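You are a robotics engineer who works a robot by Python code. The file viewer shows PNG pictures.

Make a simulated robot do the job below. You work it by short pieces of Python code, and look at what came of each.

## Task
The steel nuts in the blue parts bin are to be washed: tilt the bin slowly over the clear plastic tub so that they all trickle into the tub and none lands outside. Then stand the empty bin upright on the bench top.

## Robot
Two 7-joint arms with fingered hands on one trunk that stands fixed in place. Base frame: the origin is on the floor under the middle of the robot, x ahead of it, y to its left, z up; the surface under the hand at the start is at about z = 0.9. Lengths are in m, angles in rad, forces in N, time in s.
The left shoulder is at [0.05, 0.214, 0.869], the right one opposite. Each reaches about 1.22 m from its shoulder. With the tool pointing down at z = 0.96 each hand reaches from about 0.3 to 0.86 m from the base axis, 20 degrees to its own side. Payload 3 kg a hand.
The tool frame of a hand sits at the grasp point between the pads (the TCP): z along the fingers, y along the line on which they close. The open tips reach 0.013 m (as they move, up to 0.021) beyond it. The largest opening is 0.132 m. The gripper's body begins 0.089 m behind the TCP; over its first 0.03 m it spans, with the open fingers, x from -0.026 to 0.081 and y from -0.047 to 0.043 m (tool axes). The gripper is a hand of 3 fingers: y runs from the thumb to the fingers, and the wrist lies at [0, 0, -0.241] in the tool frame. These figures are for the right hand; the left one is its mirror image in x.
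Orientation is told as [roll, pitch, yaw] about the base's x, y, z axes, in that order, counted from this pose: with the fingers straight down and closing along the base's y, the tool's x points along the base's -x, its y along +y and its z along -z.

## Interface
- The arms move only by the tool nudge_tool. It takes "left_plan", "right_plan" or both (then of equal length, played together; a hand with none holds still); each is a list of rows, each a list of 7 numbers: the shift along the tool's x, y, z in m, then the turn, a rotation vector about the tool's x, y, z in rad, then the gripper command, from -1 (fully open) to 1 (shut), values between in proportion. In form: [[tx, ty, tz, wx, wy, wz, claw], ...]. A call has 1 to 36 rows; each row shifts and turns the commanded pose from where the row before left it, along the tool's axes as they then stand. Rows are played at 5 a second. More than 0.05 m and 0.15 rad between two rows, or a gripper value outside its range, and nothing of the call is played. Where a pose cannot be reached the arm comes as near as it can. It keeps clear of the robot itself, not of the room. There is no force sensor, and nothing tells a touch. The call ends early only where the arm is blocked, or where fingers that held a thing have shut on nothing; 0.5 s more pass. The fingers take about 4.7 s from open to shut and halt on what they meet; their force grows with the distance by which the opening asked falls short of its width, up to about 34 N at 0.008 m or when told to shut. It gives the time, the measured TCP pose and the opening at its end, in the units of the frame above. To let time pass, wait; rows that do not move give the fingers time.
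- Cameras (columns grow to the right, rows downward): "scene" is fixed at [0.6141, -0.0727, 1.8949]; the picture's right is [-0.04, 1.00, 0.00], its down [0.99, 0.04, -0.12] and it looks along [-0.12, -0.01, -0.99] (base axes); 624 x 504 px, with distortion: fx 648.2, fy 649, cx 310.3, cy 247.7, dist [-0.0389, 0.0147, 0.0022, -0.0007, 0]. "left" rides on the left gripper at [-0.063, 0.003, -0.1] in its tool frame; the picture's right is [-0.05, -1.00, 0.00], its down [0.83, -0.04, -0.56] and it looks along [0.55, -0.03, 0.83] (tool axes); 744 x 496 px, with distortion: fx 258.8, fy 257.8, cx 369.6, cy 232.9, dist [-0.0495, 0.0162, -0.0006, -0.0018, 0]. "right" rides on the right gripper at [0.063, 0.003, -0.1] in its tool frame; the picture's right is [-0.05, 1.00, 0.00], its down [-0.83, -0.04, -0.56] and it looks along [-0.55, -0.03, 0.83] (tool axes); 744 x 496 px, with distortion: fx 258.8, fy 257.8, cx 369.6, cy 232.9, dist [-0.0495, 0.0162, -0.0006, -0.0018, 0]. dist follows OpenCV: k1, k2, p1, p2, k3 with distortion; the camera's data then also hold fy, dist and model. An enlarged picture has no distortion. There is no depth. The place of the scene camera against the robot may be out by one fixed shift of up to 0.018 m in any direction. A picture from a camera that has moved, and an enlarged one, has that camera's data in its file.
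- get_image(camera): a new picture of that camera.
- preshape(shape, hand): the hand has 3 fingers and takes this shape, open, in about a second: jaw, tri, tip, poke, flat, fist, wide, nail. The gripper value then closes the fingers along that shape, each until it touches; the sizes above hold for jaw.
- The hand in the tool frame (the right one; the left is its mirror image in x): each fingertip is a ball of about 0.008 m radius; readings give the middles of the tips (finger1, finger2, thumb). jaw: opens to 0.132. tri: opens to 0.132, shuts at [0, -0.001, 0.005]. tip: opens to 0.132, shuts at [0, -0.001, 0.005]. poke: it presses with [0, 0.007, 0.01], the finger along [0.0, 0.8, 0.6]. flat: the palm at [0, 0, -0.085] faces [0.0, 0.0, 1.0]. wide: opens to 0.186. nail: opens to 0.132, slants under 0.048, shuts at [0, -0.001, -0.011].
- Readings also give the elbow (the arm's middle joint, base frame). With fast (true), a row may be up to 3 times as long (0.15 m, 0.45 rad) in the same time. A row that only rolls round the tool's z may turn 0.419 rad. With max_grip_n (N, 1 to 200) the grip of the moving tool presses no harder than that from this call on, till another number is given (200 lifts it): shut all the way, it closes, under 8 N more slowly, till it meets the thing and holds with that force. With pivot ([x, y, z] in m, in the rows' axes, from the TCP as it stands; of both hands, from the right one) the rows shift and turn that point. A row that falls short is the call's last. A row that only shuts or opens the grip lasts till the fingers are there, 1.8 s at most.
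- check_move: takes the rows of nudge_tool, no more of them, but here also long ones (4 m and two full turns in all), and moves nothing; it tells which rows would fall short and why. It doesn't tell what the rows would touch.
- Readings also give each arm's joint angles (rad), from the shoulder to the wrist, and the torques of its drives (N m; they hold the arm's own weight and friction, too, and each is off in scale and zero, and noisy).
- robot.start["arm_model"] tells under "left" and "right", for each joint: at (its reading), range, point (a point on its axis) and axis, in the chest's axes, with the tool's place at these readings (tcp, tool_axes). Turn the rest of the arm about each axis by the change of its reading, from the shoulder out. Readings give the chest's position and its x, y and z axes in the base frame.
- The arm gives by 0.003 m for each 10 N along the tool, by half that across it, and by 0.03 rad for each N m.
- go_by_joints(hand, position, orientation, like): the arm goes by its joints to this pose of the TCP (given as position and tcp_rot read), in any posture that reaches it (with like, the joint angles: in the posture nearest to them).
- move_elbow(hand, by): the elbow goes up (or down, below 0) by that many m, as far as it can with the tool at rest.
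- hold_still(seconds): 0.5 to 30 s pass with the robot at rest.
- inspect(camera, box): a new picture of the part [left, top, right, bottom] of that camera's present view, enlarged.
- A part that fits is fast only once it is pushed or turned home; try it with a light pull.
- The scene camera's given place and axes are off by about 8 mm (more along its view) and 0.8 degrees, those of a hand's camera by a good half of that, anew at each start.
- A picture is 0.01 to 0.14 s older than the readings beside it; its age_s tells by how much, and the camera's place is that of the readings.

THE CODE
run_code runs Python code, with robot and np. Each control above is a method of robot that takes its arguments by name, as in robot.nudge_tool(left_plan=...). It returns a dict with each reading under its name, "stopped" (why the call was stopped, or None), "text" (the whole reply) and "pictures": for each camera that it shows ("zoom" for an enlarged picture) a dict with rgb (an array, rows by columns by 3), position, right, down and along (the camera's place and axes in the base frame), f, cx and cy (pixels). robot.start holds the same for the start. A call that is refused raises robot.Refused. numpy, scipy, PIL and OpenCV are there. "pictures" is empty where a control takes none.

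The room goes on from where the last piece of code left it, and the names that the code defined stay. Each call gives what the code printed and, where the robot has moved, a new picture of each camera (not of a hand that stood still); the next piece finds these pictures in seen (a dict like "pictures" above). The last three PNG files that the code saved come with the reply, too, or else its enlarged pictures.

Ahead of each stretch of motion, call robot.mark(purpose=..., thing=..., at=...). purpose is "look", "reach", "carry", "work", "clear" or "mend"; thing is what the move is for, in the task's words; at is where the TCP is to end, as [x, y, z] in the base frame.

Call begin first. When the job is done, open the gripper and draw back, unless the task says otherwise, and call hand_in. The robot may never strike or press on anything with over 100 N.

Request:
begin()

```text
The code runs in /workdir/runs/start0.
clock: 0.0
left_position: [0.4251, 0.0987, 1.2473]
left_tcp_rot: [0.001, 0.001, -0.135]
left_gripper_width: 0.1319
left_shape: jaw
left_fingertips: [[-0.012, 0.0743, 0.005], [0.0124, 0.0739, 0.0052], [0.0004, -0.0749, 0.0048]]
left_joint angles: [-0.225, 0.016, -0.033, 0.279, 0.07, 0.658, 1.691]
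left_joint torques: [-0.82, -8.46, 0.52, -3.72, -0.03, -0.02, 0.06]
left_elbow: [0.1812, 0.1654, 1.5111]
right_position: [0.4552, -0.2788, 1.2478]
right_tcp_rot: [0.0, 0.0, -0.136]
right_gripper_width: 0.1319
right_shape: jaw
right_fingertips: [[0.0118, 0.0734, 0.0055], [-0.0125, 0.074, 0.005], [0.0003, -0.075, 0.0043]]
right_joint angles: [0.173, 0.033, -0.007, 0.264, 0.014, 0.661, -1.6]
right_joint torques: [0.89, -8.69, -0.54, -2.54, 0.05, 0.0, -0.16]
right_elbow: [0.2075, -0.2351, 1.5106]
chest position: [-0.0, 0.0, 0.9535]
chest axes: [[1.0, 0.0, 0.0], [0.0, 1.0, 0.0], [0.0, 0.0, 1.0]]
at 0 s; pictures: scene, right, left
```

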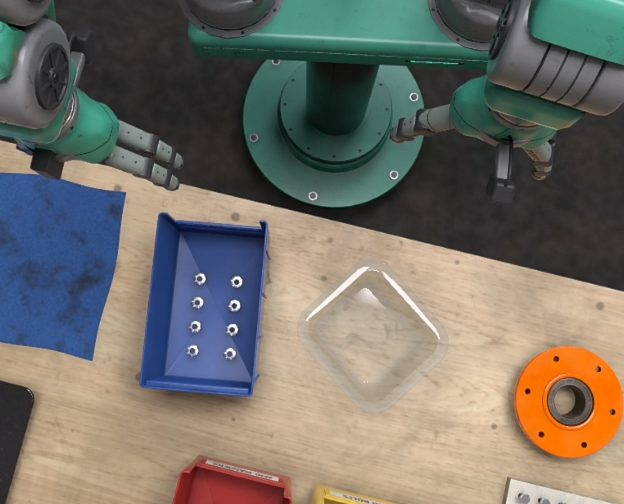

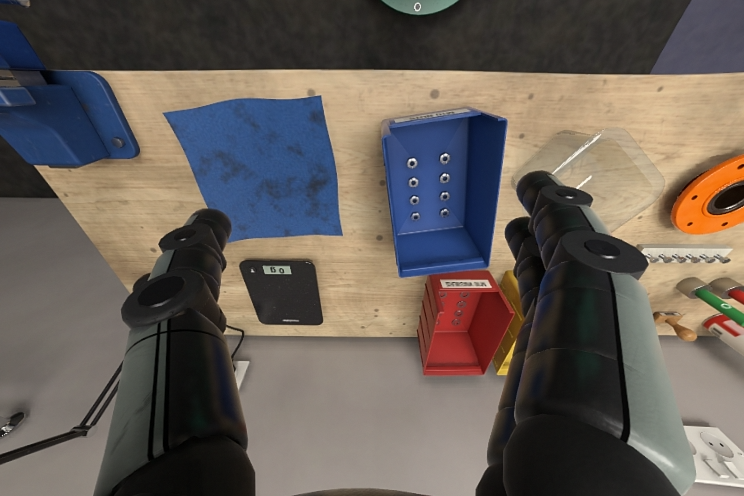

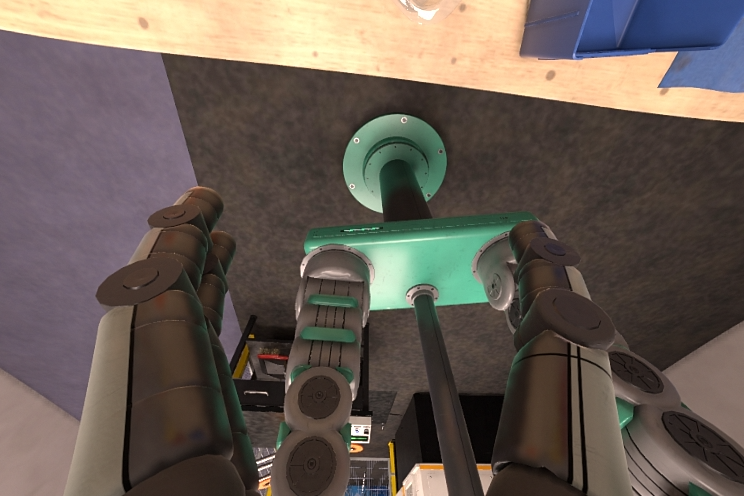

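```python
import json
s=robot.start
for k,v in s.items():
    if k not in('pictures','text'): print(k, v)
for c,p in s['pictures'].items():
    print(c,{k:v for k,v in p.items() if k!='rgb'})
r=robot.inspect(camera='scene',box=[120,190,300,410])
print({k:v for k,v in r['pictures']['zoom'].items() if k!='rgb'}, r['pictures']['zoom']['rgb'].shape)
z1=r['pictures']['zoom']
r=robot.inspect(camera='scene',box=[280,240,470,430]); z2=r['pictures']['zoom']
r=robot.inspect(camera='right',box=[360,90,530,290]); z3=r['pictures']['zoom']
```

```text
stopped None
clock 0.0
left_position [0.4251, 0.0987, 1.2473]
left_tcp_rot [0.001, 0.001, -0.135]
left_gripper_width 0.1319
left_shape jaw
left_fingertips [[-0.012, 0.0743, 0.005], [0.0124, 0.0739, 0.0052], [0.0004, -0.0749, 0.0048]]
left_joint angles [-0.225, 0.016, -0.033, 0.279, 0.07, 0.658, 1.691]
left_joint torques [-0.82, -8.46, 0.52, -3.72, -0.03, -0.02, 0.06]
left_elbow [0.1812, 0.1654, 1.5111]
right_position [0.4552, -0.2788, 1.2478]
right_tcp_rot [0.0, 0.0, -0.136]
right_gripper_width 0.1319
right_shape jaw
right_fingertips [[0.0118, 0.0734, 0.0055], [-0.0125, 0.074, 0.005], [0.0003, -0.075, 0.0043]]
right_joint angles [0.173, 0.033, -0.007, 0.264, 0.014, 0.661, -1.6]
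right_joint torques [0.89, -8.69, -0.54, -2.54, 0.05, 0.0, -0.16]
right_elbow [0.2075, -0.2351, 1.5106]
chest position [-0.0, 0.0, 0.9535]
chest axes [[1.0, 0.0, 0.0], [0.0, 1.0, 0.0], [0.0, 0.0, 1.0]]
arm_model {'left': {'at': [-0.22602, 0.01641, -0.03229, 0.2796, 0.07016, 0.65781, 1.69105], 'range': [[-2.46091, 2.46091], [-0.41888, 0.64577], [-0.62832, 0.62832], [-0.29671, 0.64577], [-2.86234, 2.86234], [-0.68068, 0.68068], [-3.00197, 3.00197]], 'point': [[0.05, 0.2137, -0.085], [0.0536, 0.2129, 0.1515], [0.0603, 0.2089, 0.3028], [0.1834, 0.1631, 0.5596], [0.2508, 0.1454, 0.5893], [0.4247, 0.0998, 0.5359], [0.4247, 0.0998, 0.4759]], 'axis': [[0.0, 0.0, 1.0], [0.6721, 2.9237, 0.0], [-1.9468, 0.4475, 0.098], [0.9066, 3.8874, 0.2579], [-0.8899, 0.2335, -0.3918], [0.7616, 2.9017, -0.0002], [-0.0002, 0.0001, 1.0]], 'slides': [False, False, False, False, False, False, False], 'tcp': [0.4248, 0.0998, 0.2945], 'tool_axes': [[-0.9907, 0.136, -0.0002], [0.136, 0.9907, -0.0001], [0.0002, -0.0001, -1.0]]}, 'right': {'at': [0.17261, 0.03334, -0.00646, 0.26389, 0.01431, 0.662, -1.60012], 'range': [[-2.46091, 2.46091], [-0.41888, 0.64577], [-0.62832, 0.62832], [-0.29671, 0.64577], [-2.86234, 2.86234], [-0.68068, 0.68068], [-3.00197, 3.00197]], 'point': [[0.05, -0.2138, -0.085], [0.0575, -0.2151, 0.1513], [0.0725, -0.2172, 0.3021], [0.209, -0.2374, 0.5571], [0.2774, -0.2489, 0.5877], [0.4548, -0.2785, 0.5358], [0.4548, -0.2785, 0.4758]], 'axis': [[0.0, 0.0, -1.0], [0.5154, 2.9554, 0.0], [1.9604, -0.3419, -0.1998], [0.6821, 3.9411, -0.0517], [0.9025, -0.1509, 0.4033], [0.4946, 2.9589, 0.0003], [-0.0001, 0.0001, -1.0]], 'slides': [False, False, False, False, False, False, False], 'tcp': [0.4548, -0.2785, 0.2944], 'tool_axes': [[-0.9907, 0.1359, 0.0001], [0.1359, 0.9907, 0.0001], [-0.0001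, 0.0001, -1.0]]}}
scene {'position': array([ 0.6141, -0.0727,  1.8949]), 'right': array([-0.0433,  0.9991,  0.    ]), 'down': array([ 0.9918,  0.043 , -0.1203]), 'along': array([-0.1202, -0.0052, -0.9927]), 'f': 648.2, 'cx': 310.3, 'cy': 247.7, 'fy': 649.0, 'dist': array([-0.0389,  0.0147,  0.0022, -0.0007,  0.    ]), 'model': 'radial', 'age_s': 0.086}
right {'position': array([ 0.3953, -0.2669,  1.3493]), 'right': array([ 0.1873,  0.9823, -0.0013]), 'down': array([ 0.8174, -0.1552,  0.5548]), 'along': array([ 0.5448, -0.1049, -0.832 ]), 'f': 258.8, 'cx': 369.6, 'cy': 232.9, 'fy': 257.8, 'dist': array([-0.0495,  0.0162, -0.0006, -0.0018,  0.    ]), 'model': 'radial', 'age_s': 0.091}
left {'position': array([0.487 , 0.0929, 1.3484]), 'right': array([-8.380e-02, -9.964e-01,  2.000e-04]), 'down': array([-0.8289,  0.0698,  0.5551]), 'along': array([-0.5531,  0.0463, -0.8317]), 'f': 258.8, 'cx': 369.6, 'cy': 232.9, 'fy': 257.8, 'dist': array([-0.0495,  0.0162, -0.0006, -0.0018,  0.    ]), 'model': 'radial', 'age_s': 0.096}
{'position': array([ 0.6141, -0.0727,  1.8949]), 'right': array([-0.0433,  0.9991,  0.    ]), 'down': array([ 0.9918,  0.043 , -0.1203]), 'along': array([-0.1202, -0.0052, -0.9927]), 'f': 1478.7, 'cx': 541.5, 'cy': 132.2, 'age_s': 0.086} (503, 624, 3)
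at 0 s; pictures: 002_zoom.png, 003_zoom.png, 004_zoom.png
```

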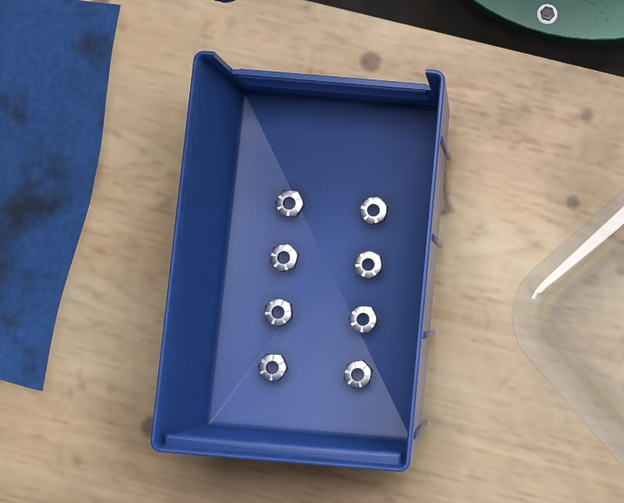

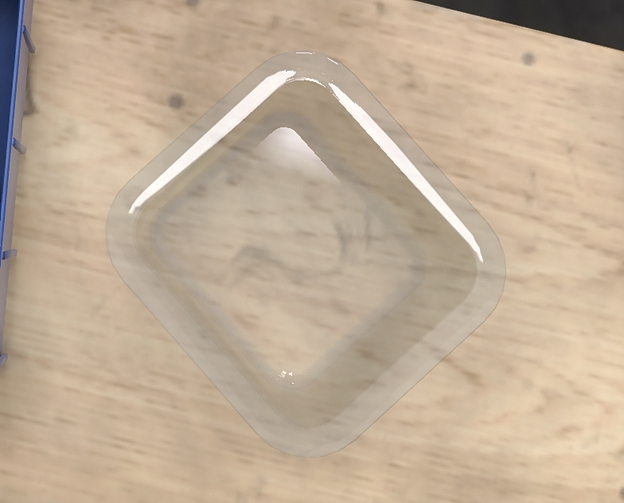

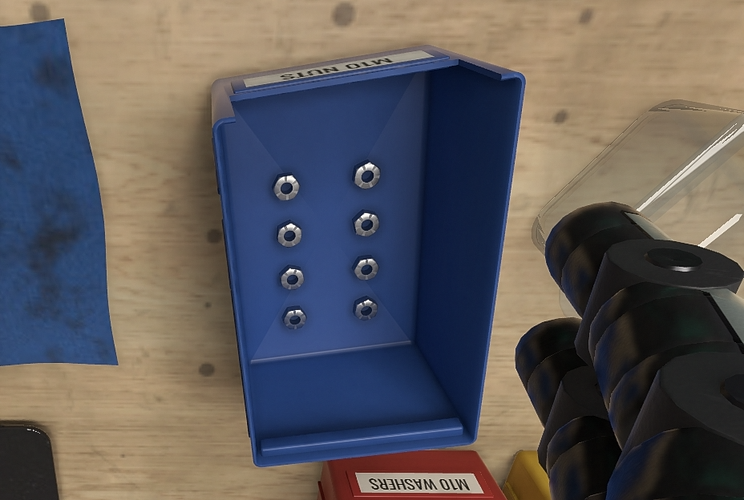

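```python
r=robot.inspect(camera='left',box=[490,0,744,120]); z4=r['pictures']['zoom']
r=robot.inspect(camera='right',box=[490,100,690,250]); z5=r['pictures']['zoom']
r=robot.inspect(camera='left',box=[360,0,500,70]); z6=r['pictures']['zoom']
for z in (z1,z2,z3,z4,z5,z6): print({k:v for k,v in z.items() if k!='rgb'}, z['rgb'].shape)
```

```text
{'position': array([ 0.6141, -0.0727,  1.8949]), 'right': array([-0.0433,  0.9991,  0.    ]), 'down': array([ 0.9918,  0.043 , -0.1203]), 'along': array([-0.1202, -0.0052, -0.9927]), 'f': 1478.7, 'cx': 541.5, 'cy': 132.2, 'age_s': 0.086} (503, 624, 3)
{'position': array([ 0.6141, -0.0727,  1.8949]), 'right': array([-0.0433,  0.9991,  0.    ]), 'down': array([ 0.9918,  0.043 , -0.1203]), 'along': array([-0.1202, -0.0052, -0.9927]), 'f': 1712.0, 'cx': 140.0, 'cy': 20.5, 'age_s': 0.086} (503, 624, 3)
{'position': array([ 0.3953, -0.2669,  1.3493]), 'right': array([ 0.1873,  0.9823, -0.0013]), 'down': array([ 0.8174, -0.1552,  0.5548]), 'along': array([ 0.5448, -0.1049, -0.832 ]), 'f': 627.5, 'cx': 182.8, 'cy': 358.0, 'age_s': 0.091} (500, 744, 3)
{'position': array([0.487 , 0.0929, 1.3484]), 'right': array([-8.380e-02, -9.964e-01,  2.000e-04]), 'down': array([-0.8289,  0.0698,  0.5551]), 'along': array([-0.5531,  0.0463, -0.8317]), 'f': 729.4, 'cx': -346.6, 'cy': 755.0, 'age_s': 0.096} (500, 744, 3)
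{'position': array([ 0.3953, -0.2669,  1.3493]), 'right': array([ 0.1873,  0.9823, -0.0013]), 'down': array([ 0.8174, -0.1552,  0.5548]), 'along': array([ 0.5448, -0.1049, -0.832 ]), 'f': 826.1, 'cx': -358.0, 'cy': 442.1, 'age_s': 0.091} (500, 744, 3)
{'position': array([0.487 , 0.0929, 1.3484]), 'right': array([-8.380e-02, -9.964e-01,  2.000e-04]), 'down': array([-0.8289,  0.0698,  0.5551]), 'along': array([-0.5531,  0.0463, -0.8317]), 'f': 1323.6, 'cx': 48.9, 'cy': 1295.2, 'age_s': 0.096} (500, 744, 3)
at 0 s; pictures: 005_zoom.png, 006_zoom.png, 007_zoom.png
```

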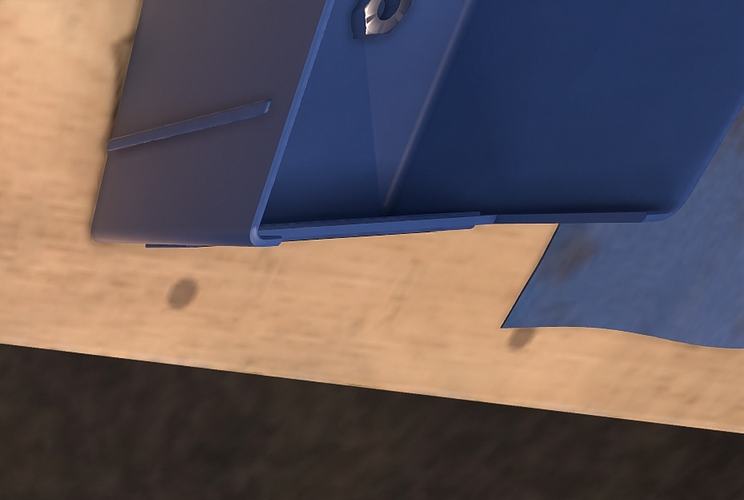

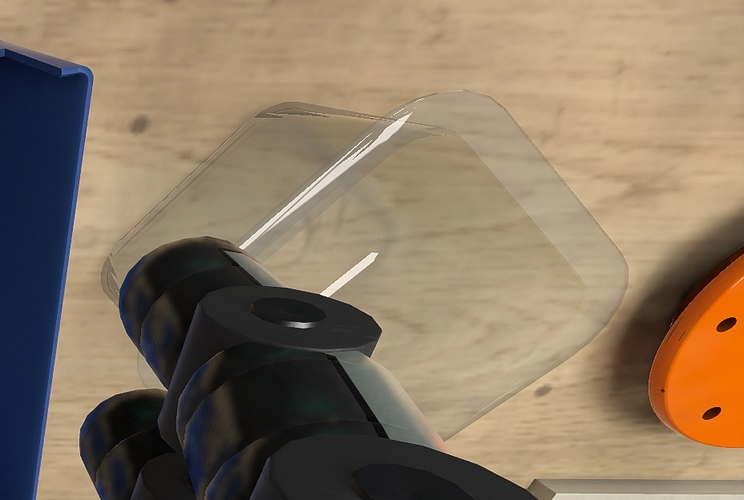

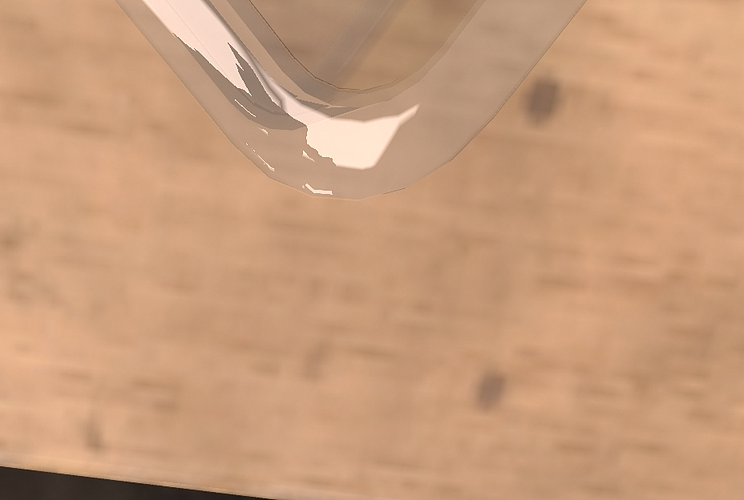

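```python
import cv2
from PIL import Image, ImageDraw
from scipy.spatial.transform import Rotation as Rot
np.set_printoptions(precision=4,suppress=True,linewidth=160)
def ray(p,u,v):
    f=p['f'];fy=p.get('fy',f)
    if 'dist' in p and p['dist'] is not None:
        K=np.array([[f,0,p['cx']],[0,fy,p['cy']],[0,0,1.]])
        x,y=cv2.undistortPoints(np.array([[[u,v]]],float),K,np.array(p['dist'],float))[0,0]
    else: x,y=(u-p['cx'])/f,(v-p['cy'])/fy
    d=x*np.array(p['right'])+y*np.array(p['down'])+np.array(p['along'])
    return np.array(p['position'],float),d/np.linalg.norm(d)
def onz(p,u,v,z):
    o,d=ray(p,u,v);return o+d*(z-o[2])/d[2]
def tri(*obs):
    A=np.zeros((3,3));b=np.zeros(3);R=[]
    for p,u,v in obs:
        o,d=ray(p,u,v);M=np.eye(3)-np.outer(d,d);A+=M;b+=M@o;R.append((o,M))
    X=np.linalg.solve(A,b)
    return X,[round(float(np.linalg.norm(M@(X-o))),4) for o,M in R]
def proj(p,X):
    X=np.atleast_2d(X)-np.array(p['position'])
    c=np.stack([X@p['right'],X@p['down'],X@p['along']],1)
    x,y=c[:,0]/c[:,2],c[:,1]/c[:,2]
    if 'dist' in p and p['dist'] is not None:
        k1,k2,p1,p2,k3=p['dist'];r2=x*x+y*y;g=1+k1*r2+k2*r2**2+k3*r2**3
        x,y=x*g+2*p1*x*y+p2*(r2+2*x*x),y*g+p1*(r2+2*y*y)+2*p2*x*y
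    return np.stack([p['f']*x+p['cx'],p.get('fy',p['f'])*y+p['cy']],1)
S=s['pictures']['scene'];R0=s['pictures']['right'];L0=s['pictures']['left']
print('nuts')
n1=[(289,203),(373,210),(283,257),(368,264),(278,312),(363,319),(272,367),(357,374)]
n3=[(286,187),(367,175),(289,235),(366,224),(292,278),(366,269),(294,318),(365,309)]
for a,b in zip(n1,n3): print(tri((z1,*a),(z3,*b)))
print('knot',tri((z1,370,61),(z3,343,14),(z4,182,293)))
print('knot2',tri((z2,176,101),(z5,139,124),(z6,542,100)))
print('knot2',tri((z2,176,101),(z3,560,118),(z6,542,100)))
print('cloth corner',tri((z1,120,6),(z3,65,19),(z4,501,327)))
print('cloth corner2',tri((z1,43,390),(z3,118,365)))
print('top back -y',tri((z1,153,449),(z3,255,466)))
print('top back +y',tri((z1,408,470),(z3,477,442)))
print('top front -y',tri((z1,196,53),(z3,215,122),(z4,672,218)))
print('top front +y',tri((z1,443,71),(z3,524,74),(z4,252,243)))
print('lip -y',tri((z1,233,70),(z3,232,97),(z4,492,216)))
print('lip +y',tri((z1,430,85),(z3,458,60)))
print('floor back -y',tri((z1,209,422),(z3,251,361)))
print('floor front -y',tri((z1,246,96),(z4,386,208)))
```

```text
nuts
(array([ 0.5473, -0.2322,  0.9388]), [0.008, 0.008])
(array([ 0.5491, -0.1785,  0.9398]), [0.0076, 0.0076])
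(array([ 0.5824, -0.2337,  0.9369]), [0.0083, 0.0083])
(array([ 0.5842, -0.1797,  0.9372]), [0.0076, 0.0076])
(array([ 0.6179, -0.2348,  0.9336]), [0.0086, 0.0086])
(array([ 0.6196, -0.1807,  0.9356]), [0.0079, 0.0079])
(array([ 0.6533, -0.2365,  0.9314]), [0.0088, 0.0088])
(array([ 0.6548, -0.1822,  0.9329]), [0.0083, 0.0083])
knot (array([ 0.452 , -0.184 ,  0.9046]), [0.0123, 0.0073, 0.006])
knot2 (array([ 0.5403, -0.0429,  0.9082]), [0.0121, 0.0056, 0.0075])
knot2 (array([ 0.5406, -0.043 ,  0.9086]), [0.0121, 0.0053, 0.0077])
cloth corner (array([ 0.4218, -0.358 ,  0.8996]), [0.0118, 0.0093, 0.0031])
cloth corner2 (array([ 0.6776, -0.3852,  0.9182]), [0.0094, 0.0094])
top back -y (array([ 0.6992, -0.2824,  1.0369]), [0.0081, 0.0081])
top back +y (array([ 0.7021, -0.1373,  1.0411]), [0.0082, 0.0082])
top front -y (array([ 0.4713, -0.2736,  1.0277]), [0.0106, 0.0079, 0.0036])
top front +y (array([ 0.476 , -0.1269,  1.0315]), [0.0101, 0.0058, 0.0057])
lip -y (array([ 0.4735, -0.2621,  0.9718]), [0.0119, 0.0082, 0.0049])
lip +y (array([ 0.4754, -0.1433,  1.0005]), [0.0055, 0.0055])
floor back -y (array([ 0.6909, -0.2749,  0.9252]), [0.0094, 0.0094])
floor front -y (array([ 0.4784, -0.2821,  0.8848]), [0.0029, 0.0029])
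at 0 s; pictures: none, as the robot has not moved
```

```python
def rect(p,z,x0=0.33,x1=1.1,y0=-0.65,y1=0.45,res=0.001):
    xs=np.arange(x0,x1,res);ys=np.arange(y0,y1,res)
    X,Y=np.meshgrid(xs,ys,indexing='ij')
    P=np.stack([X.ravel(),Y.ravel(),np.full(X.size,z)],1)
    uv=proj(p,P).reshape(X.shape+(2,)).astype(np.float32)
    return cv2.remap(np.asarray(p['rgb']),uv[...,0],uv[...,1],cv2.INTER_CUBIC)
for n,p in (('S',S),('R',R0),('L',L0)):
    Image.fromarray(rect(p,0.9)).save(f'rect{n}.png')
```

```text
at 0 s; pictures: rectS.png, rectR.png, rectL.png
```

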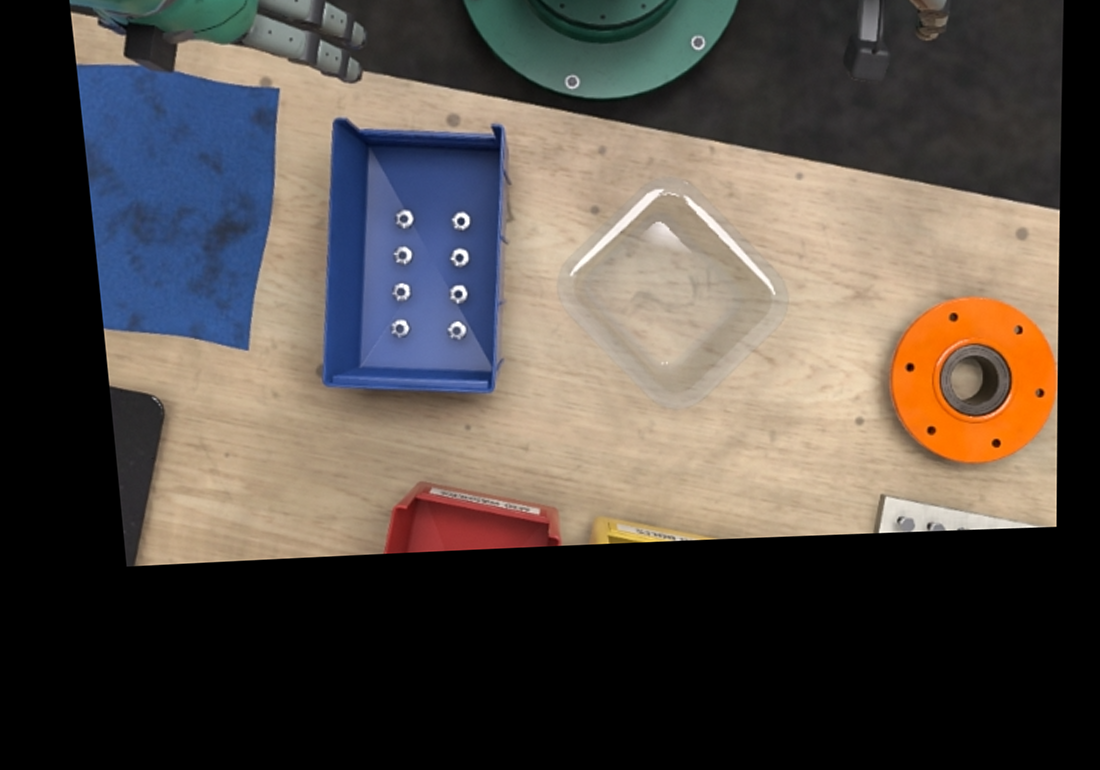

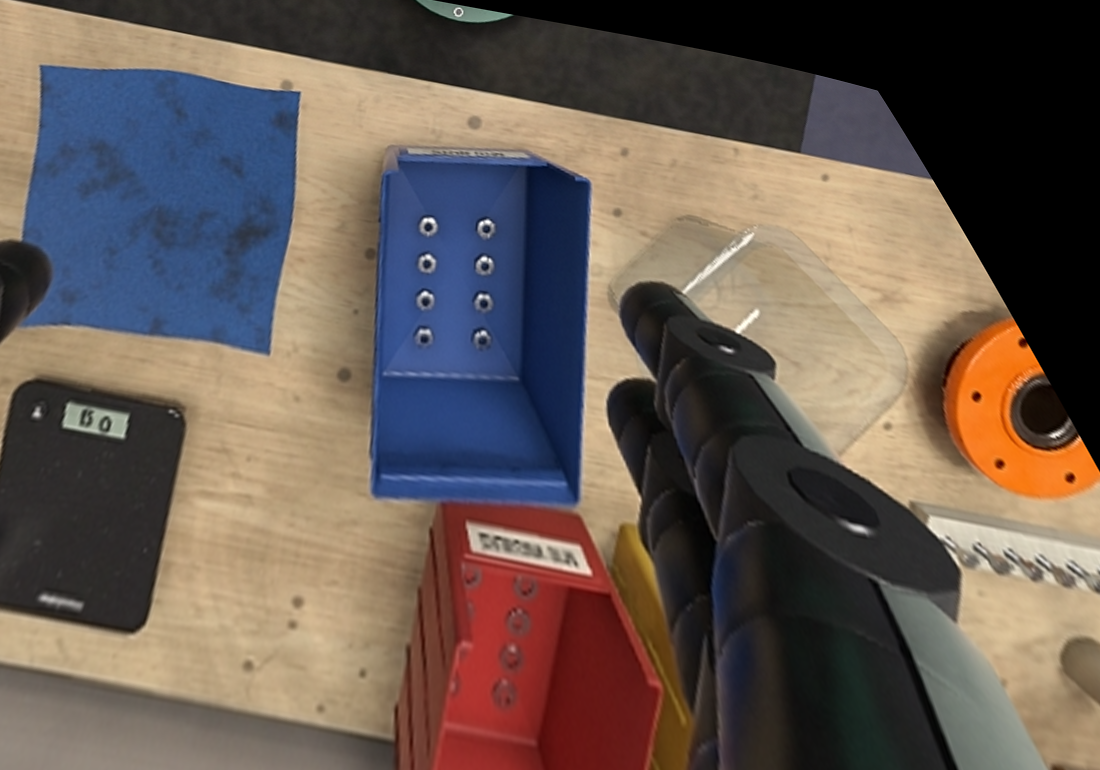

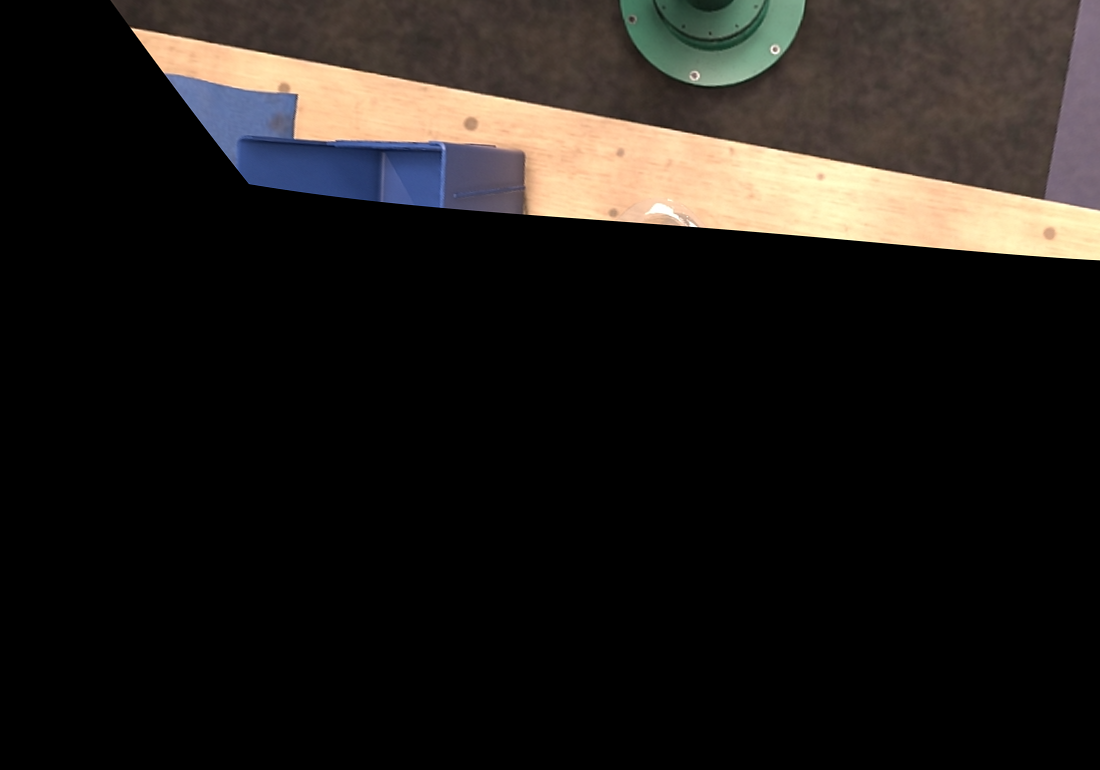

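```python
from scipy.optimize import least_squares
cams={'S':S,'R':R0,'L':L0}
def fromrect(c,col,row): 
    return (c,cams[c],*proj(cams[c],[0.33+0.001*row,-0.65+0.001*col,0.9])[0])
T=[dict(S=(265,81),R=(287,85),L=(284,88)),dict(S=(279,88),R=(300,92),L=(297,94)),dict(S=(453,120),R=(474,122),L=(471,123)),
dict(S=(602,150),R=(624,151),L=(620,152)),dict(S=(595,210),R=(617,212),L=(613,212)),dict(S=(799,176),R=(824,177),L=(820,176)),
dict(S=(1021,233),L=(1049,233)),dict(S=(859,421),R=(887,426)),dict(S=(248,349),R=(269,353))]
pts=[('table',[fromrect(c,*uv) for c,uv in t.items()]) for t in T]
for t in (dict(S=(572,82),R=(458,12),L=(695,75)),dict(S=(698,43),L=(775,49))):
    pts.append(('bolt',[fromrect(c,*uv) for c,uv in t.items()]))
for a,b in zip(n1,n3): pts.append(('nut',[('S',z1,*a),('R',z3,*b)]))
def corr(p,d):
    q=dict(p);Rm=Rot.from_rotvec(d[3:]).as_matrix()
    q['position']=np.array(p['position'])+d[:3]
    for k in('right','down','along'):q[k]=Rm@np.array(p[k])
    return q
X0=np.array([tri(*[o[1:] for o in ob])[0] for _,ob in pts])
def res(x):
    D={'S':x[0:6],'R':x[6:12],'L':x[12:18]};zz=dict(table=x[18],nut=x[19],bolt=x[20]);X=x[21:].reshape(-1,3)
    r=list(D['S'][:3]/0.013)+list(D['S'][3:]/0.01)
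    for c in 'RL': r+=list(D[c][:3]/0.003)+list(D[c][3:]/0.005)
    for (k,ob),P in zip(pts,X):
        r.append((P[2]-zz[k])/0.0005)
        for c,p,u,v in ob:
            e=(proj(corr(p,D[c]),P)[0]-[u,v])/p['f']/(0.0008 if c=='S' else 0.0016)
            r+=list(e)
    return np.array(r)
sol=least_squares(res,np.r_[np.zeros(18),0.9,0.912,0.02,X0.ravel()])
x=sol.x;DC={'S':x[0:6],'R':x[6:12],'L':x[12:18]}
print(DC,x[18:21],sol.cost,len(sol.fun));print(x[21:].reshape(-1,3))
cS=lambda p:corr(p,DC['S']);cR=lambda p:corr(p,DC['R']);cL=lambda p:corr(p,DC['L'])
print('top back -y',tri((cS(z1),153,449),(cR(z3),255,466)))
print('top back +y',tri((cS(z1),408,470),(cR(z3),477,442)))
print('top front -y',tri((cS(z1),196,53),(cR(z3),215,122),(cL(z4),672,218)))
print('top front +y',tri((cS(z1),443,71),(cR(z3),524,74),(cL(z4),252,243)))
print('lip -y',tri((cS(z1),233,70),(cR(z3),232,97),(cL(z4),492,216)))
print('lip +y',tri((cS(z1),430,85),(cR(z3),458,60)))
print('floor back -y',tri((cS(z1),209,422),(cR(z3),251,361)))
print('floor front -y',tri((cS(z1),246,96),(cL(z4),386,208)))
z7=robot.inspect(camera='right',box=[375,95,515,145])['pictures']['zoom']
z8=robot.inspect(camera='scene',box=[150,200,280,260])['pictures']['zoom']
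z9=robot.inspect(camera='right',box=[385,215,505,285])['pictures']['zoom']
```

```text
{'S': array([-0.0046,  0.0035,  0.0011,  0.0155, -0.0045,  0.0053]), 'R': array([-0.0002, -0.    ,  0.0006, -0.0025, -0.0009,  0.0021]), 'L': array([ 0.0005, -0.0002, -0.0006, -0.0042,  0.0047, -0.0031])} [0.9063 0.917  0.039 ] 7.3514014112726 127
[[ 0.4153 -0.3633  0.9063]
 [ 0.4218 -0.35    0.9064]
 [ 0.4512 -0.1779  0.9062]
 [ 0.4799 -0.0302  0.9063]
 [ 0.5395 -0.037   0.9063]
 [ 0.5045  0.1666  0.9063]
 [ 0.5608  0.3907  0.9064]
 [ 0.7493  0.2287  0.9064]
 [ 0.6799 -0.3798  0.9063]
 [ 0.2407 -0.0521  0.039 ]
 [ 0.1661  0.1825  0.039 ]
 [ 0.5507 -0.2242  0.917 ]
 [ 0.5526 -0.1683  0.917 ]
 [ 0.5867 -0.2255  0.9171]
 [ 0.5885 -0.1697  0.917 ]
 [ 0.6224 -0.2264  0.917 ]
 [ 0.6246 -0.1707  0.9171]
 [ 0.6581 -0.228   0.917 ]
 [ 0.6601 -0.1723  0.917 ]]
top back -y (array([ 0.7024, -0.2747,  1.0301]), [0.0004, 0.0004])
top back +y (array([ 0.7067, -0.1271,  1.0317]), [0.0007, 0.0007])
top front -y (array([ 0.4708, -0.2666,  1.0313]), [0.0011, 0.0003, 0.0013])
top front +y (array([ 0.4755, -0.121 ,  1.0324]), [0.0004, 0.0006, 0.0005])
lip -y (array([ 0.473 , -0.2551,  0.9758]), [0.0005, 0.0005, 0.0006])
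lip +y (array([ 0.4762, -0.1317,  0.977 ]), [0.0001, 0.0001])
floor back -y (array([ 0.6958, -0.267 ,  0.9124]), [0.0002, 0.0002])
floor front -y (array([ 0.4799, -0.2579,  0.9166]), [0.001, 0.001])
at 0 s; pictures: 008_zoom.png, 009_zoom.png, 010_zoom.png
```

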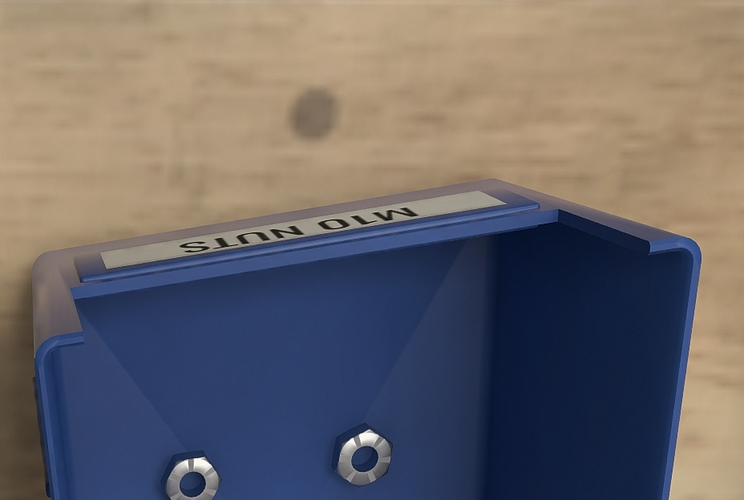

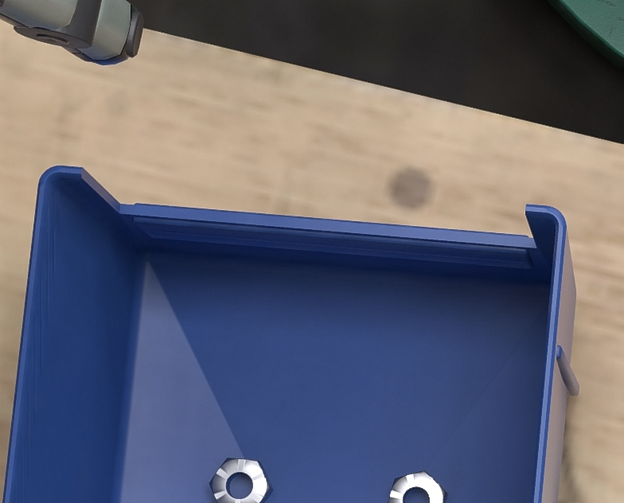

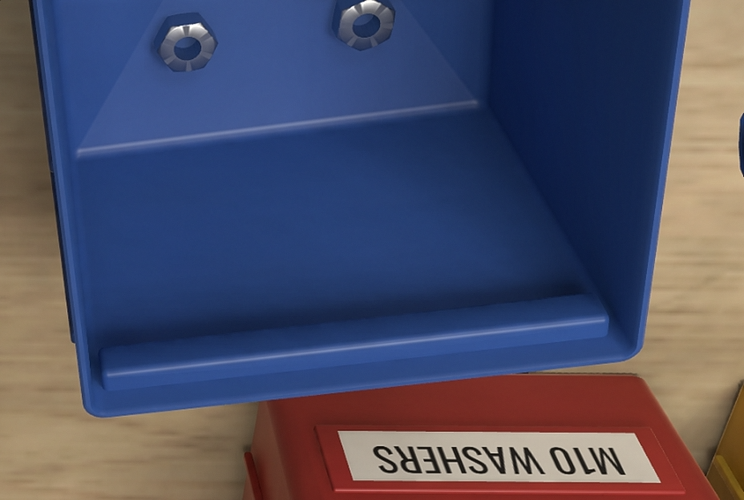

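```python
camT=dict(R0);camT.update(position=np.array([0.063,0.003,-0.1]))
def Rtool(rpy): return Rot.from_euler('xyz',rpy).as_matrix()@np.diag([-1.,1,-1])
Rr=Rtool(s['right_tcp_rot']);print(Rr)
for k in('right','down','along'):camT[k]=Rr.T@R0[k]
print(Rr.T@(R0['position']-np.array(s['right_position'])))
def onx(p,u,v,x):
    o,d=ray(p,u,v);return o+d*(x-o[0])/d[0]
for xx in (0.009,0.011,0.013):
    print('thumb',xx,onx(camT,155,295,xx),onx(camT,178,238,xx))
    print('f1',xx,onx(camT,603,252,xx+0.012),onx(camT,567,194,xx+0.012))
print(proj(camT,np.array(s['right_fingertips'])))
# tub
print('tub near corner',tri((cS(z2),318,52),(cL(z6),335,199)))
for z in (0.98,0.99,1.0,1.01,1.02):
    print(z,[onz(cS(z2),*uv,z)[:2] for uv in ((318,52),(506,275),(305,457),(107,232))],onz(cR(z5),628,270,z)[:2],onz(cR(z5),455,90,z)[:2])
a=robot.inspect(camera='scene',box=[20,80,200,210])
b=robot.inspect(camera='scene',box=[380,60,580,220])
```

```text
[[-0.9908  0.1356  0.    ]
 [ 0.1356  0.9908  0.    ]
 [ 0.      0.     -1.    ]]
[ 0.061   0.0037 -0.1015]
thumb 0.009 [ 0.009  -0.0641 -0.0477] [ 0.009  -0.0767 -0.0167]
f1 0.009 [ 0.021   0.0597 -0.0503] [ 0.021   0.0715 -0.0173]
thumb 0.011 [ 0.011  -0.0617 -0.0496] [ 0.011  -0.0737 -0.0198]
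f1 0.011 [ 0.023   0.057  -0.0526] [ 0.023   0.0683 -0.0212]
thumb 0.013 [ 0.013  -0.0592 -0.0515] [ 0.013  -0.0708 -0.0229]
f1 0.013 [ 0.025   0.0543 -0.055 ] [ 0.025   0.065  -0.0252]
[[531.9234 190.7361]
 [519.5367 235.6963]
 [215.9395 227.8776]]
tub near corner (array([0.5169, 0.0323, 1.0091]), [0.0011, 0.0011])
0.98 [array([0.5149, 0.0362]), array([0.6288, 0.1405]), array([0.7283, 0.0372]), array([ 0.6165, -0.0723])] [0.627  0.1603] [0.5261 0.0527]
0.99 [array([0.5159, 0.0351]), array([0.6286, 0.1382]), array([0.727 , 0.0361]), array([ 0.6164, -0.0723])] [0.6208 0.1487] [0.5226 0.0441]
1.0 [array([0.517 , 0.0339]), array([0.6284, 0.136 ]), array([0.7257, 0.0349]), array([ 0.6163, -0.0723])] [0.6145 0.1372] [0.519  0.0354]
1.01 [array([0.518 , 0.0328]), array([0.6282, 0.1337]), array([0.7244, 0.0338]), array([ 0.6162, -0.0722])] [0.6082 0.1256] [0.5155 0.0268]
1.02 [array([0.519 , 0.0316]), array([0.628 , 0.1314]), array([0.7231, 0.0326]), array([ 0.6162, -0.0722])] [0.6019 0.1141] [0.5119 0.0181]
at 0 s; pictures: 011_zoom.png, 012_zoom.png
```

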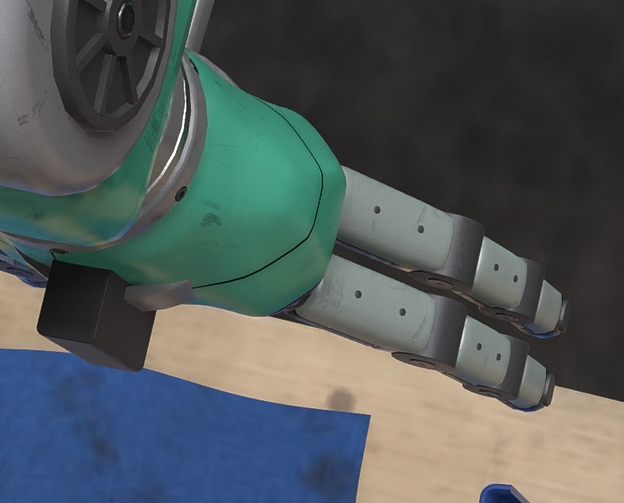

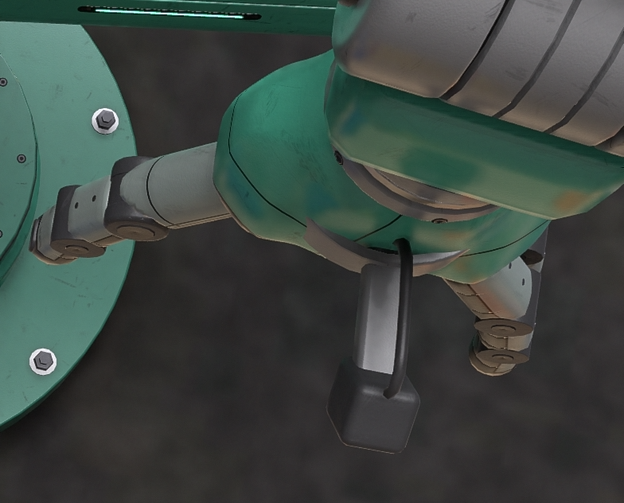

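```python
AM=s['arm_model']['right'];CH=np.array(s['chest position'])
q0=np.array(AM['at']);rng=np.array(AM['range']);PT=np.array(AM['point'])+CH;AX=np.array(AM['axis'])
def fk(q,full=False):
    R=np.eye(3);t=np.zeros(3);P=[]
    for i in range(7):
        P.append(R@PT[i]+t)
        Ri=Rot.from_rotvec(AX[i]*(q[i]-q0[i])).as_matrix()
        t=R@(PT[i]-Ri@PT[i])+t;R=R@Ri
    out=(R@(np.array(AM['tcp'])+CH)+t,R@np.array(AM['tool_axes']).T)
    return out+(np.array(P),) if full else out
W=np.linalg.norm(AX,axis=1)
def ik(p,R,qi):
    def f(q):
        a,b=fk(q);return np.r_[(a-p)*100,Rot.from_matrix(b@R.T).as_rotvec()*30,(q-qi)*W*0.1,q[2]*0.1]
    so=least_squares(f,np.clip(qi,rng[:,0]+1e-4,rng[:,1]-1e-4),bounds=(rng[:,0],rng[:,1]))
    return so.x,np.linalg.norm(so.fun[:3])/100,np.linalg.norm(so.fun[3:6])/30
rv=lambda v:Rot.from_rotvec(np.array(v,float)).as_matrix()
d2r=np.pi/180
ZT=0.905
Bp=np.array([0.5889,-0.1974,ZT]);BR=rv([0,0,-0.031])
print('ribs',[BR.T@(onz(cS(z1),*uv,1.02)-Bp) for uv in ((441,138),(433,234),(424,333),(416,433))])
TUB=np.array([0.621,0.033,1.003])
HL,HW,HH=0.1175,0.075,0.126
corners=np.array([[a*HL,b*HW,c*HH] for a in(-1,1) for b in(-1,1) for c in(0,1)])
lam=30*d2r
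gp=np.array([-0.02,0.0725,0.078]);gR=Rtool([0,lam,0]);print(gR)
def binR(phi,psi,yaw):
    d=np.array([-np.cos(psi),-np.sin(psi),0]);ax=np.cross([0,0,1],d)
    return rv([0,0,yaw])@rv(ax*phi)
qg,e1,e2=ik(Bp+BR@gp,BR@gR,q0);print('grasp',qg,e1,e2)
for psi in (35,45):
  for az in (-135,-115,-90):
    yaw=(az+180-psi)*d2r;q=qg;print('psi',psi,'az',az)
    dd=np.array([np.cos(az*d2r),np.sin(az*d2r),0])
    for phi in (20,40,60,80,100,115,130,145):
        Rb=binR(phi*d2r,psi*d2r,yaw)
        c=Rb@np.array([-HL,-HW,0.10])
        pb=TUB-c+dd*max(0,(90-phi))/90*0.16-dd*0.01
        pb[2]=TUB[2]+0.02-(corners@Rb.T)[:,2].min()
        q,e1,e2=ik(pb+Rb@gp,Rb@gR,q)
        print('  ',phi,pb+Rb@gp,q.round(2),round(e1,3),round(e2,3),fk(q,1)[2][5].round(2))
im=rect(cS(z2),1.003,0.49,0.75,-0.1,0.17,0.0004);Image.fromarray(im).save('tub.png')
```

```text
ribs [array([-0.0774,  0.0747,  0.115 ]), array([-0.0202,  0.075 ,  0.115 ]), array([0.038 , 0.0748, 0.115 ]), array([0.0959, 0.0753, 0.115 ])]
[[-0.866  0.    -0.5  ]
 [ 0.     1.     0.   ]
 [ 0.5    0.    -0.866]]
grasp [-0.1087  0.2768 -0.004   0.1783  0.0927  0.6807 -1.3992] 0.01884355689232034 0.07328002568062955
psi 35 az -135
   20 [0.6088 0.1126 1.1525] [-0.36  0.23 -0.01  0.1   0.32  0.68 -1.26] 0.047 0.182 [0.6  0.04 1.36]
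   40 [0.6184 0.1222 1.1885] [-0.32  0.23  0.    0.06  0.43  0.68 -1.29] 0.013 0.047 [0.61 0.02 1.4 ]
   60 [0.6161 0.1199 1.2044] [-0.32  0.17  0.05  0.17  0.47  0.52 -1.57] 0.0 0.0 [ 0.57 -0.02  1.39]
   80 [0.6051 0.1089 1.1985] [-0.4   0.13  0.23  0.3   0.48  0.32 -2.04] 0.0 0.0 [ 0.52 -0.07  1.33]
   100 [0.5773 0.0811 1.1933] [-0.55  0.09  0.59  0.37  0.31  0.2  -2.57] 0.0 0.0 [ 0.47 -0.13  1.25]
   115 [0.5471 0.0509 1.1923] [-0.39  0.11  0.63  0.42  0.55  0.22 -3.  ] 0.023 0.137 [ 0.46 -0.17  1.24]
   130 [0.5193 0.0231 1.1798] [-0.29  0.11  0.63  0.41  0.52  0.3  -3.  ] 0.057 0.34 [ 0.46 -0.22  1.24]
   145 [ 0.4958 -0.0004  1.1567] [-0.21  0.12  0.63  0.39  0.54  0.39 -3.  ] 0.096 0.547 [ 0.48 -0.26  1.23]
psi 35 az -115
   20 [0.5823 0.1036 1.1525] [-0.41  0.21 -0.01  0.13  0.23  0.68 -1.61] 0.049 0.193 [0.58 0.05 1.36]
   40 [0.5881 0.1159 1.1885] [-0.29  0.21 -0.01  0.09  0.48  0.68 -1.64] 0.02 0.078 [0.6  0.02 1.4 ]
   60 [0.5867 0.113  1.2044] [-0.26  0.19  0.05  0.15  0.59  0.6  -1.85] 0.0 0.0 [ 0.59 -0.04  1.39]
   80 [0.5801 0.0989 1.1985] [-0.28  0.16  0.18  0.27  0.66  0.46 -2.32] 0.0 0.0 [ 0.56 -0.1   1.33]
   100 [0.5635 0.0632 1.1933] [-0.27  0.17  0.38  0.36  0.72  0.4  -2.85] 0.0 0.0 [ 0.53 -0.17  1.25]
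   115 [0.5455 0.0246 1.1923] [-0.36  0.15  0.63  0.36  0.5   0.41 -3.  ] 0.003 0.014 [ 0.51 -0.21  1.2 ]
   130 [ 0.5288 -0.011   1.1798] [-0.31  0.17  0.63  0.33  0.58  0.5  -3.  ] 0.037 0.192 [ 0.54 -0.26  1.18]
   145 [ 0.5148 -0.0412  1.1567] [-0.4   0.27  0.63  0.24  0.92  0.68 -3.  ] 0.085 0.307 [ 0.61 -0.29  1.1 ]
psi 35 az -90
   20 [0.5561 0.0806 1.1525] [-0.48  0.19 -0.    0.16  0.08  0.68 -2.06] 0.047 0.186 [0.56 0.06 1.36]
   40 [0.5561 0.0942 1.1885] [-0.3   0.19 -0.01  0.14  0.43  0.68 -2.11] 0.032 0.129 [0.58 0.01 1.39]
   60 [0.5561 0.091  1.2044] [-0.1   0.21 -0.03  0.14  0.79  0.68 -2.19] 0.01 0.044 [ 0.61 -0.05  1.39]
   80 [0.5561 0.0754 1.1985] [-0.06  0.22  0.04  0.2   0.92  0.64 -2.49] 0.0 0.0 [ 0.63 -0.11  1.33]
   100 [0.5561 0.0361 1.1933] [-0.01  0.24  0.13  0.27  1.01  0.63 -2.86] 0.0 0.0 [ 0.63 -0.19  1.25]
   115 [ 0.5561 -0.0066  1.1923] [-0.12  0.26  0.31  0.28  0.94  0.66 -3.  ] 0.0 0.0 [ 0.63 -0.24  1.19]
   130 [ 0.5561 -0.0459  1.1798] [-0.39  0.24  0.6   0.25  0.74  0.68 -3.  ] 0.013 0.072 [ 0.6  -0.27  1.13]
   145 [ 0.5561 -0.0791  1.1567] [-0.35  0.26  0.63  0.28  0.84  0.68 -3.  ] 0.038 0.225 [ 0.59 -0.28  1.1 ]
psi 45 az -135
   20 [0.6355 0.0975 1.1555] [-0.28  0.24 -0.01  0.09  0.41  0.68 -1.12] 0.05 0.193 [0.62 0.01 1.35]
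   40 [0.6441 0.1061 1.1941] [-0.26  0.25  0.01  0.04  0.52  0.68 -1.16] 0.018 0.064 [ 0.63 -0.01  1.4 ]
   60 [0.6401 0.1021 1.212 ] [-0.24  0.19  0.06  0.15  0.57  0.54 -1.47] 0.0 0.0 [ 0.6  -0.06  1.39]
   80 [0.6271 0.0891 1.2072] [-0.33  0.15  0.23  0.29  0.6   0.37 -2.01] 0.0 0.0 [ 0.55 -0.11  1.33]
   100 [0.5971 0.0591 1.2019] [-0.44  0.13  0.56  0.36  0.53  0.27 -2.61] 0.0 0.0 [ 0.5  -0.16  1.25]
   115 [0.5654 0.0274 1.2003] [-0.33  0.14  0.63  0.41  0.66  0.29 -3.  ] 0.014 0.083 [ 0.49 -0.2   1.22]
   130 [ 0.5362 -0.0018  1.1866] [-0.24  0.15  0.63  0.39  0.64  0.39 -3.  ] 0.048 0.267 [ 0.5  -0.25  1.2 ]
   145 [ 0.5116 -0.0264  1.1617] [-0.22  0.19  0.63  0.35  0.71  0.51 -3.  ] 0.088 0.443 [ 0.53 -0.29  1.16]
psi 45 az -115
   20 [0.6126 0.0986 1.1555] [-0.33  0.22 -0.01  0.12  0.33  0.68 -1.46] 0.058 0.227 [0.6  0.03 1.35]
   40 [0.6177 0.1095 1.1941] [-0.22  0.23 -0.01  0.08  0.59  0.68 -1.49] 0.031 0.117 [ 0.62 -0.01  1.39]
   60 [0.6153 0.1044 1.212 ] [-0.19  0.24  0.05  0.08  0.74  0.66 -1.63] 0.0 0.0 [ 0.63 -0.06  1.39]
   80 [0.6075 0.0878 1.2072] [-0.22  0.19  0.17  0.23  0.77  0.52 -2.16] 0.0 0.0 [ 0.6  -0.12  1.33]
   100 [0.5896 0.0494 1.2019] [-0.2   0.2   0.33  0.33  0.84  0.47 -2.7 ] 0.0 0.0 [ 0.57 -0.19  1.25]
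   115 [0.5707 0.0087 1.2003] [-0.21  0.21  0.47  0.36  0.83  0.49 -3.  ] 0.0 0.0 [ 0.55 -0.23  1.19]
   130 [ 0.5532 -0.0286  1.1866] [-0.32  0.21  0.63  0.31  0.72  0.57 -3.  ] 0.017 0.08 [ 0.56 -0.27  1.14]
   145 [ 0.5385 -0.0602  1.1617] [-0.36  0.28  0.63  0.27  0.94  0.68 -3.  ] 0.052 0.191 [ 0.6  -0.29  1.08]
psi 45 az -90
   20 [0.5856 0.0889 1.1555] [-0.42  0.21 -0.01  0.14  0.17  0.68 -1.91] 0.063 0.246 [0.58 0.05 1.35]
   40 [0.5856 0.101  1.1941] [-0.24  0.21 -0.02  0.13  0.54  0.68 -1.94] 0.048 0.192 [ 0.6  -0.    1.38]
   60 [0.5856 0.0953 1.212 ] [-0.04  0.23 -0.04  0.12  0.91  0.68 -2.01] 0.026 0.112 [ 0.63 -0.06  1.37]
   80 [0.5856 0.077  1.2072] [ 0.19  0.27 -0.11  0.1   1.3   0.68 -2.11] 0.005 0.024 [ 0.66 -0.12  1.32]
   100 [0.5856 0.0346 1.2019] [ 0.14  0.28  0.    0.21  1.29  0.68 -2.57] 0.001 0.006 [ 0.67 -0.19  1.25]
   115 [ 0.5856 -0.0103  1.2003] [-0.03  0.28  0.21  0.26  1.13  0.68 -2.83] 0.011 0.062 [ 0.65 -0.23  1.19]
   130 [ 0.5856 -0.0515  1.1866] [-0.14  0.29  0.38  0.3   1.03  0.68 -3.  ] 0.026 0.146 [ 0.62 -0.26  1.13]
   145 [ 0.5856 -0.0863  1.1617] [-0.35  0.28  0.62  0.3   0.89  0.68 -3.  ] 0.047 0.258 [ 0.58 -0.27  1.08]
at 0 s; pictures: tub.png
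```

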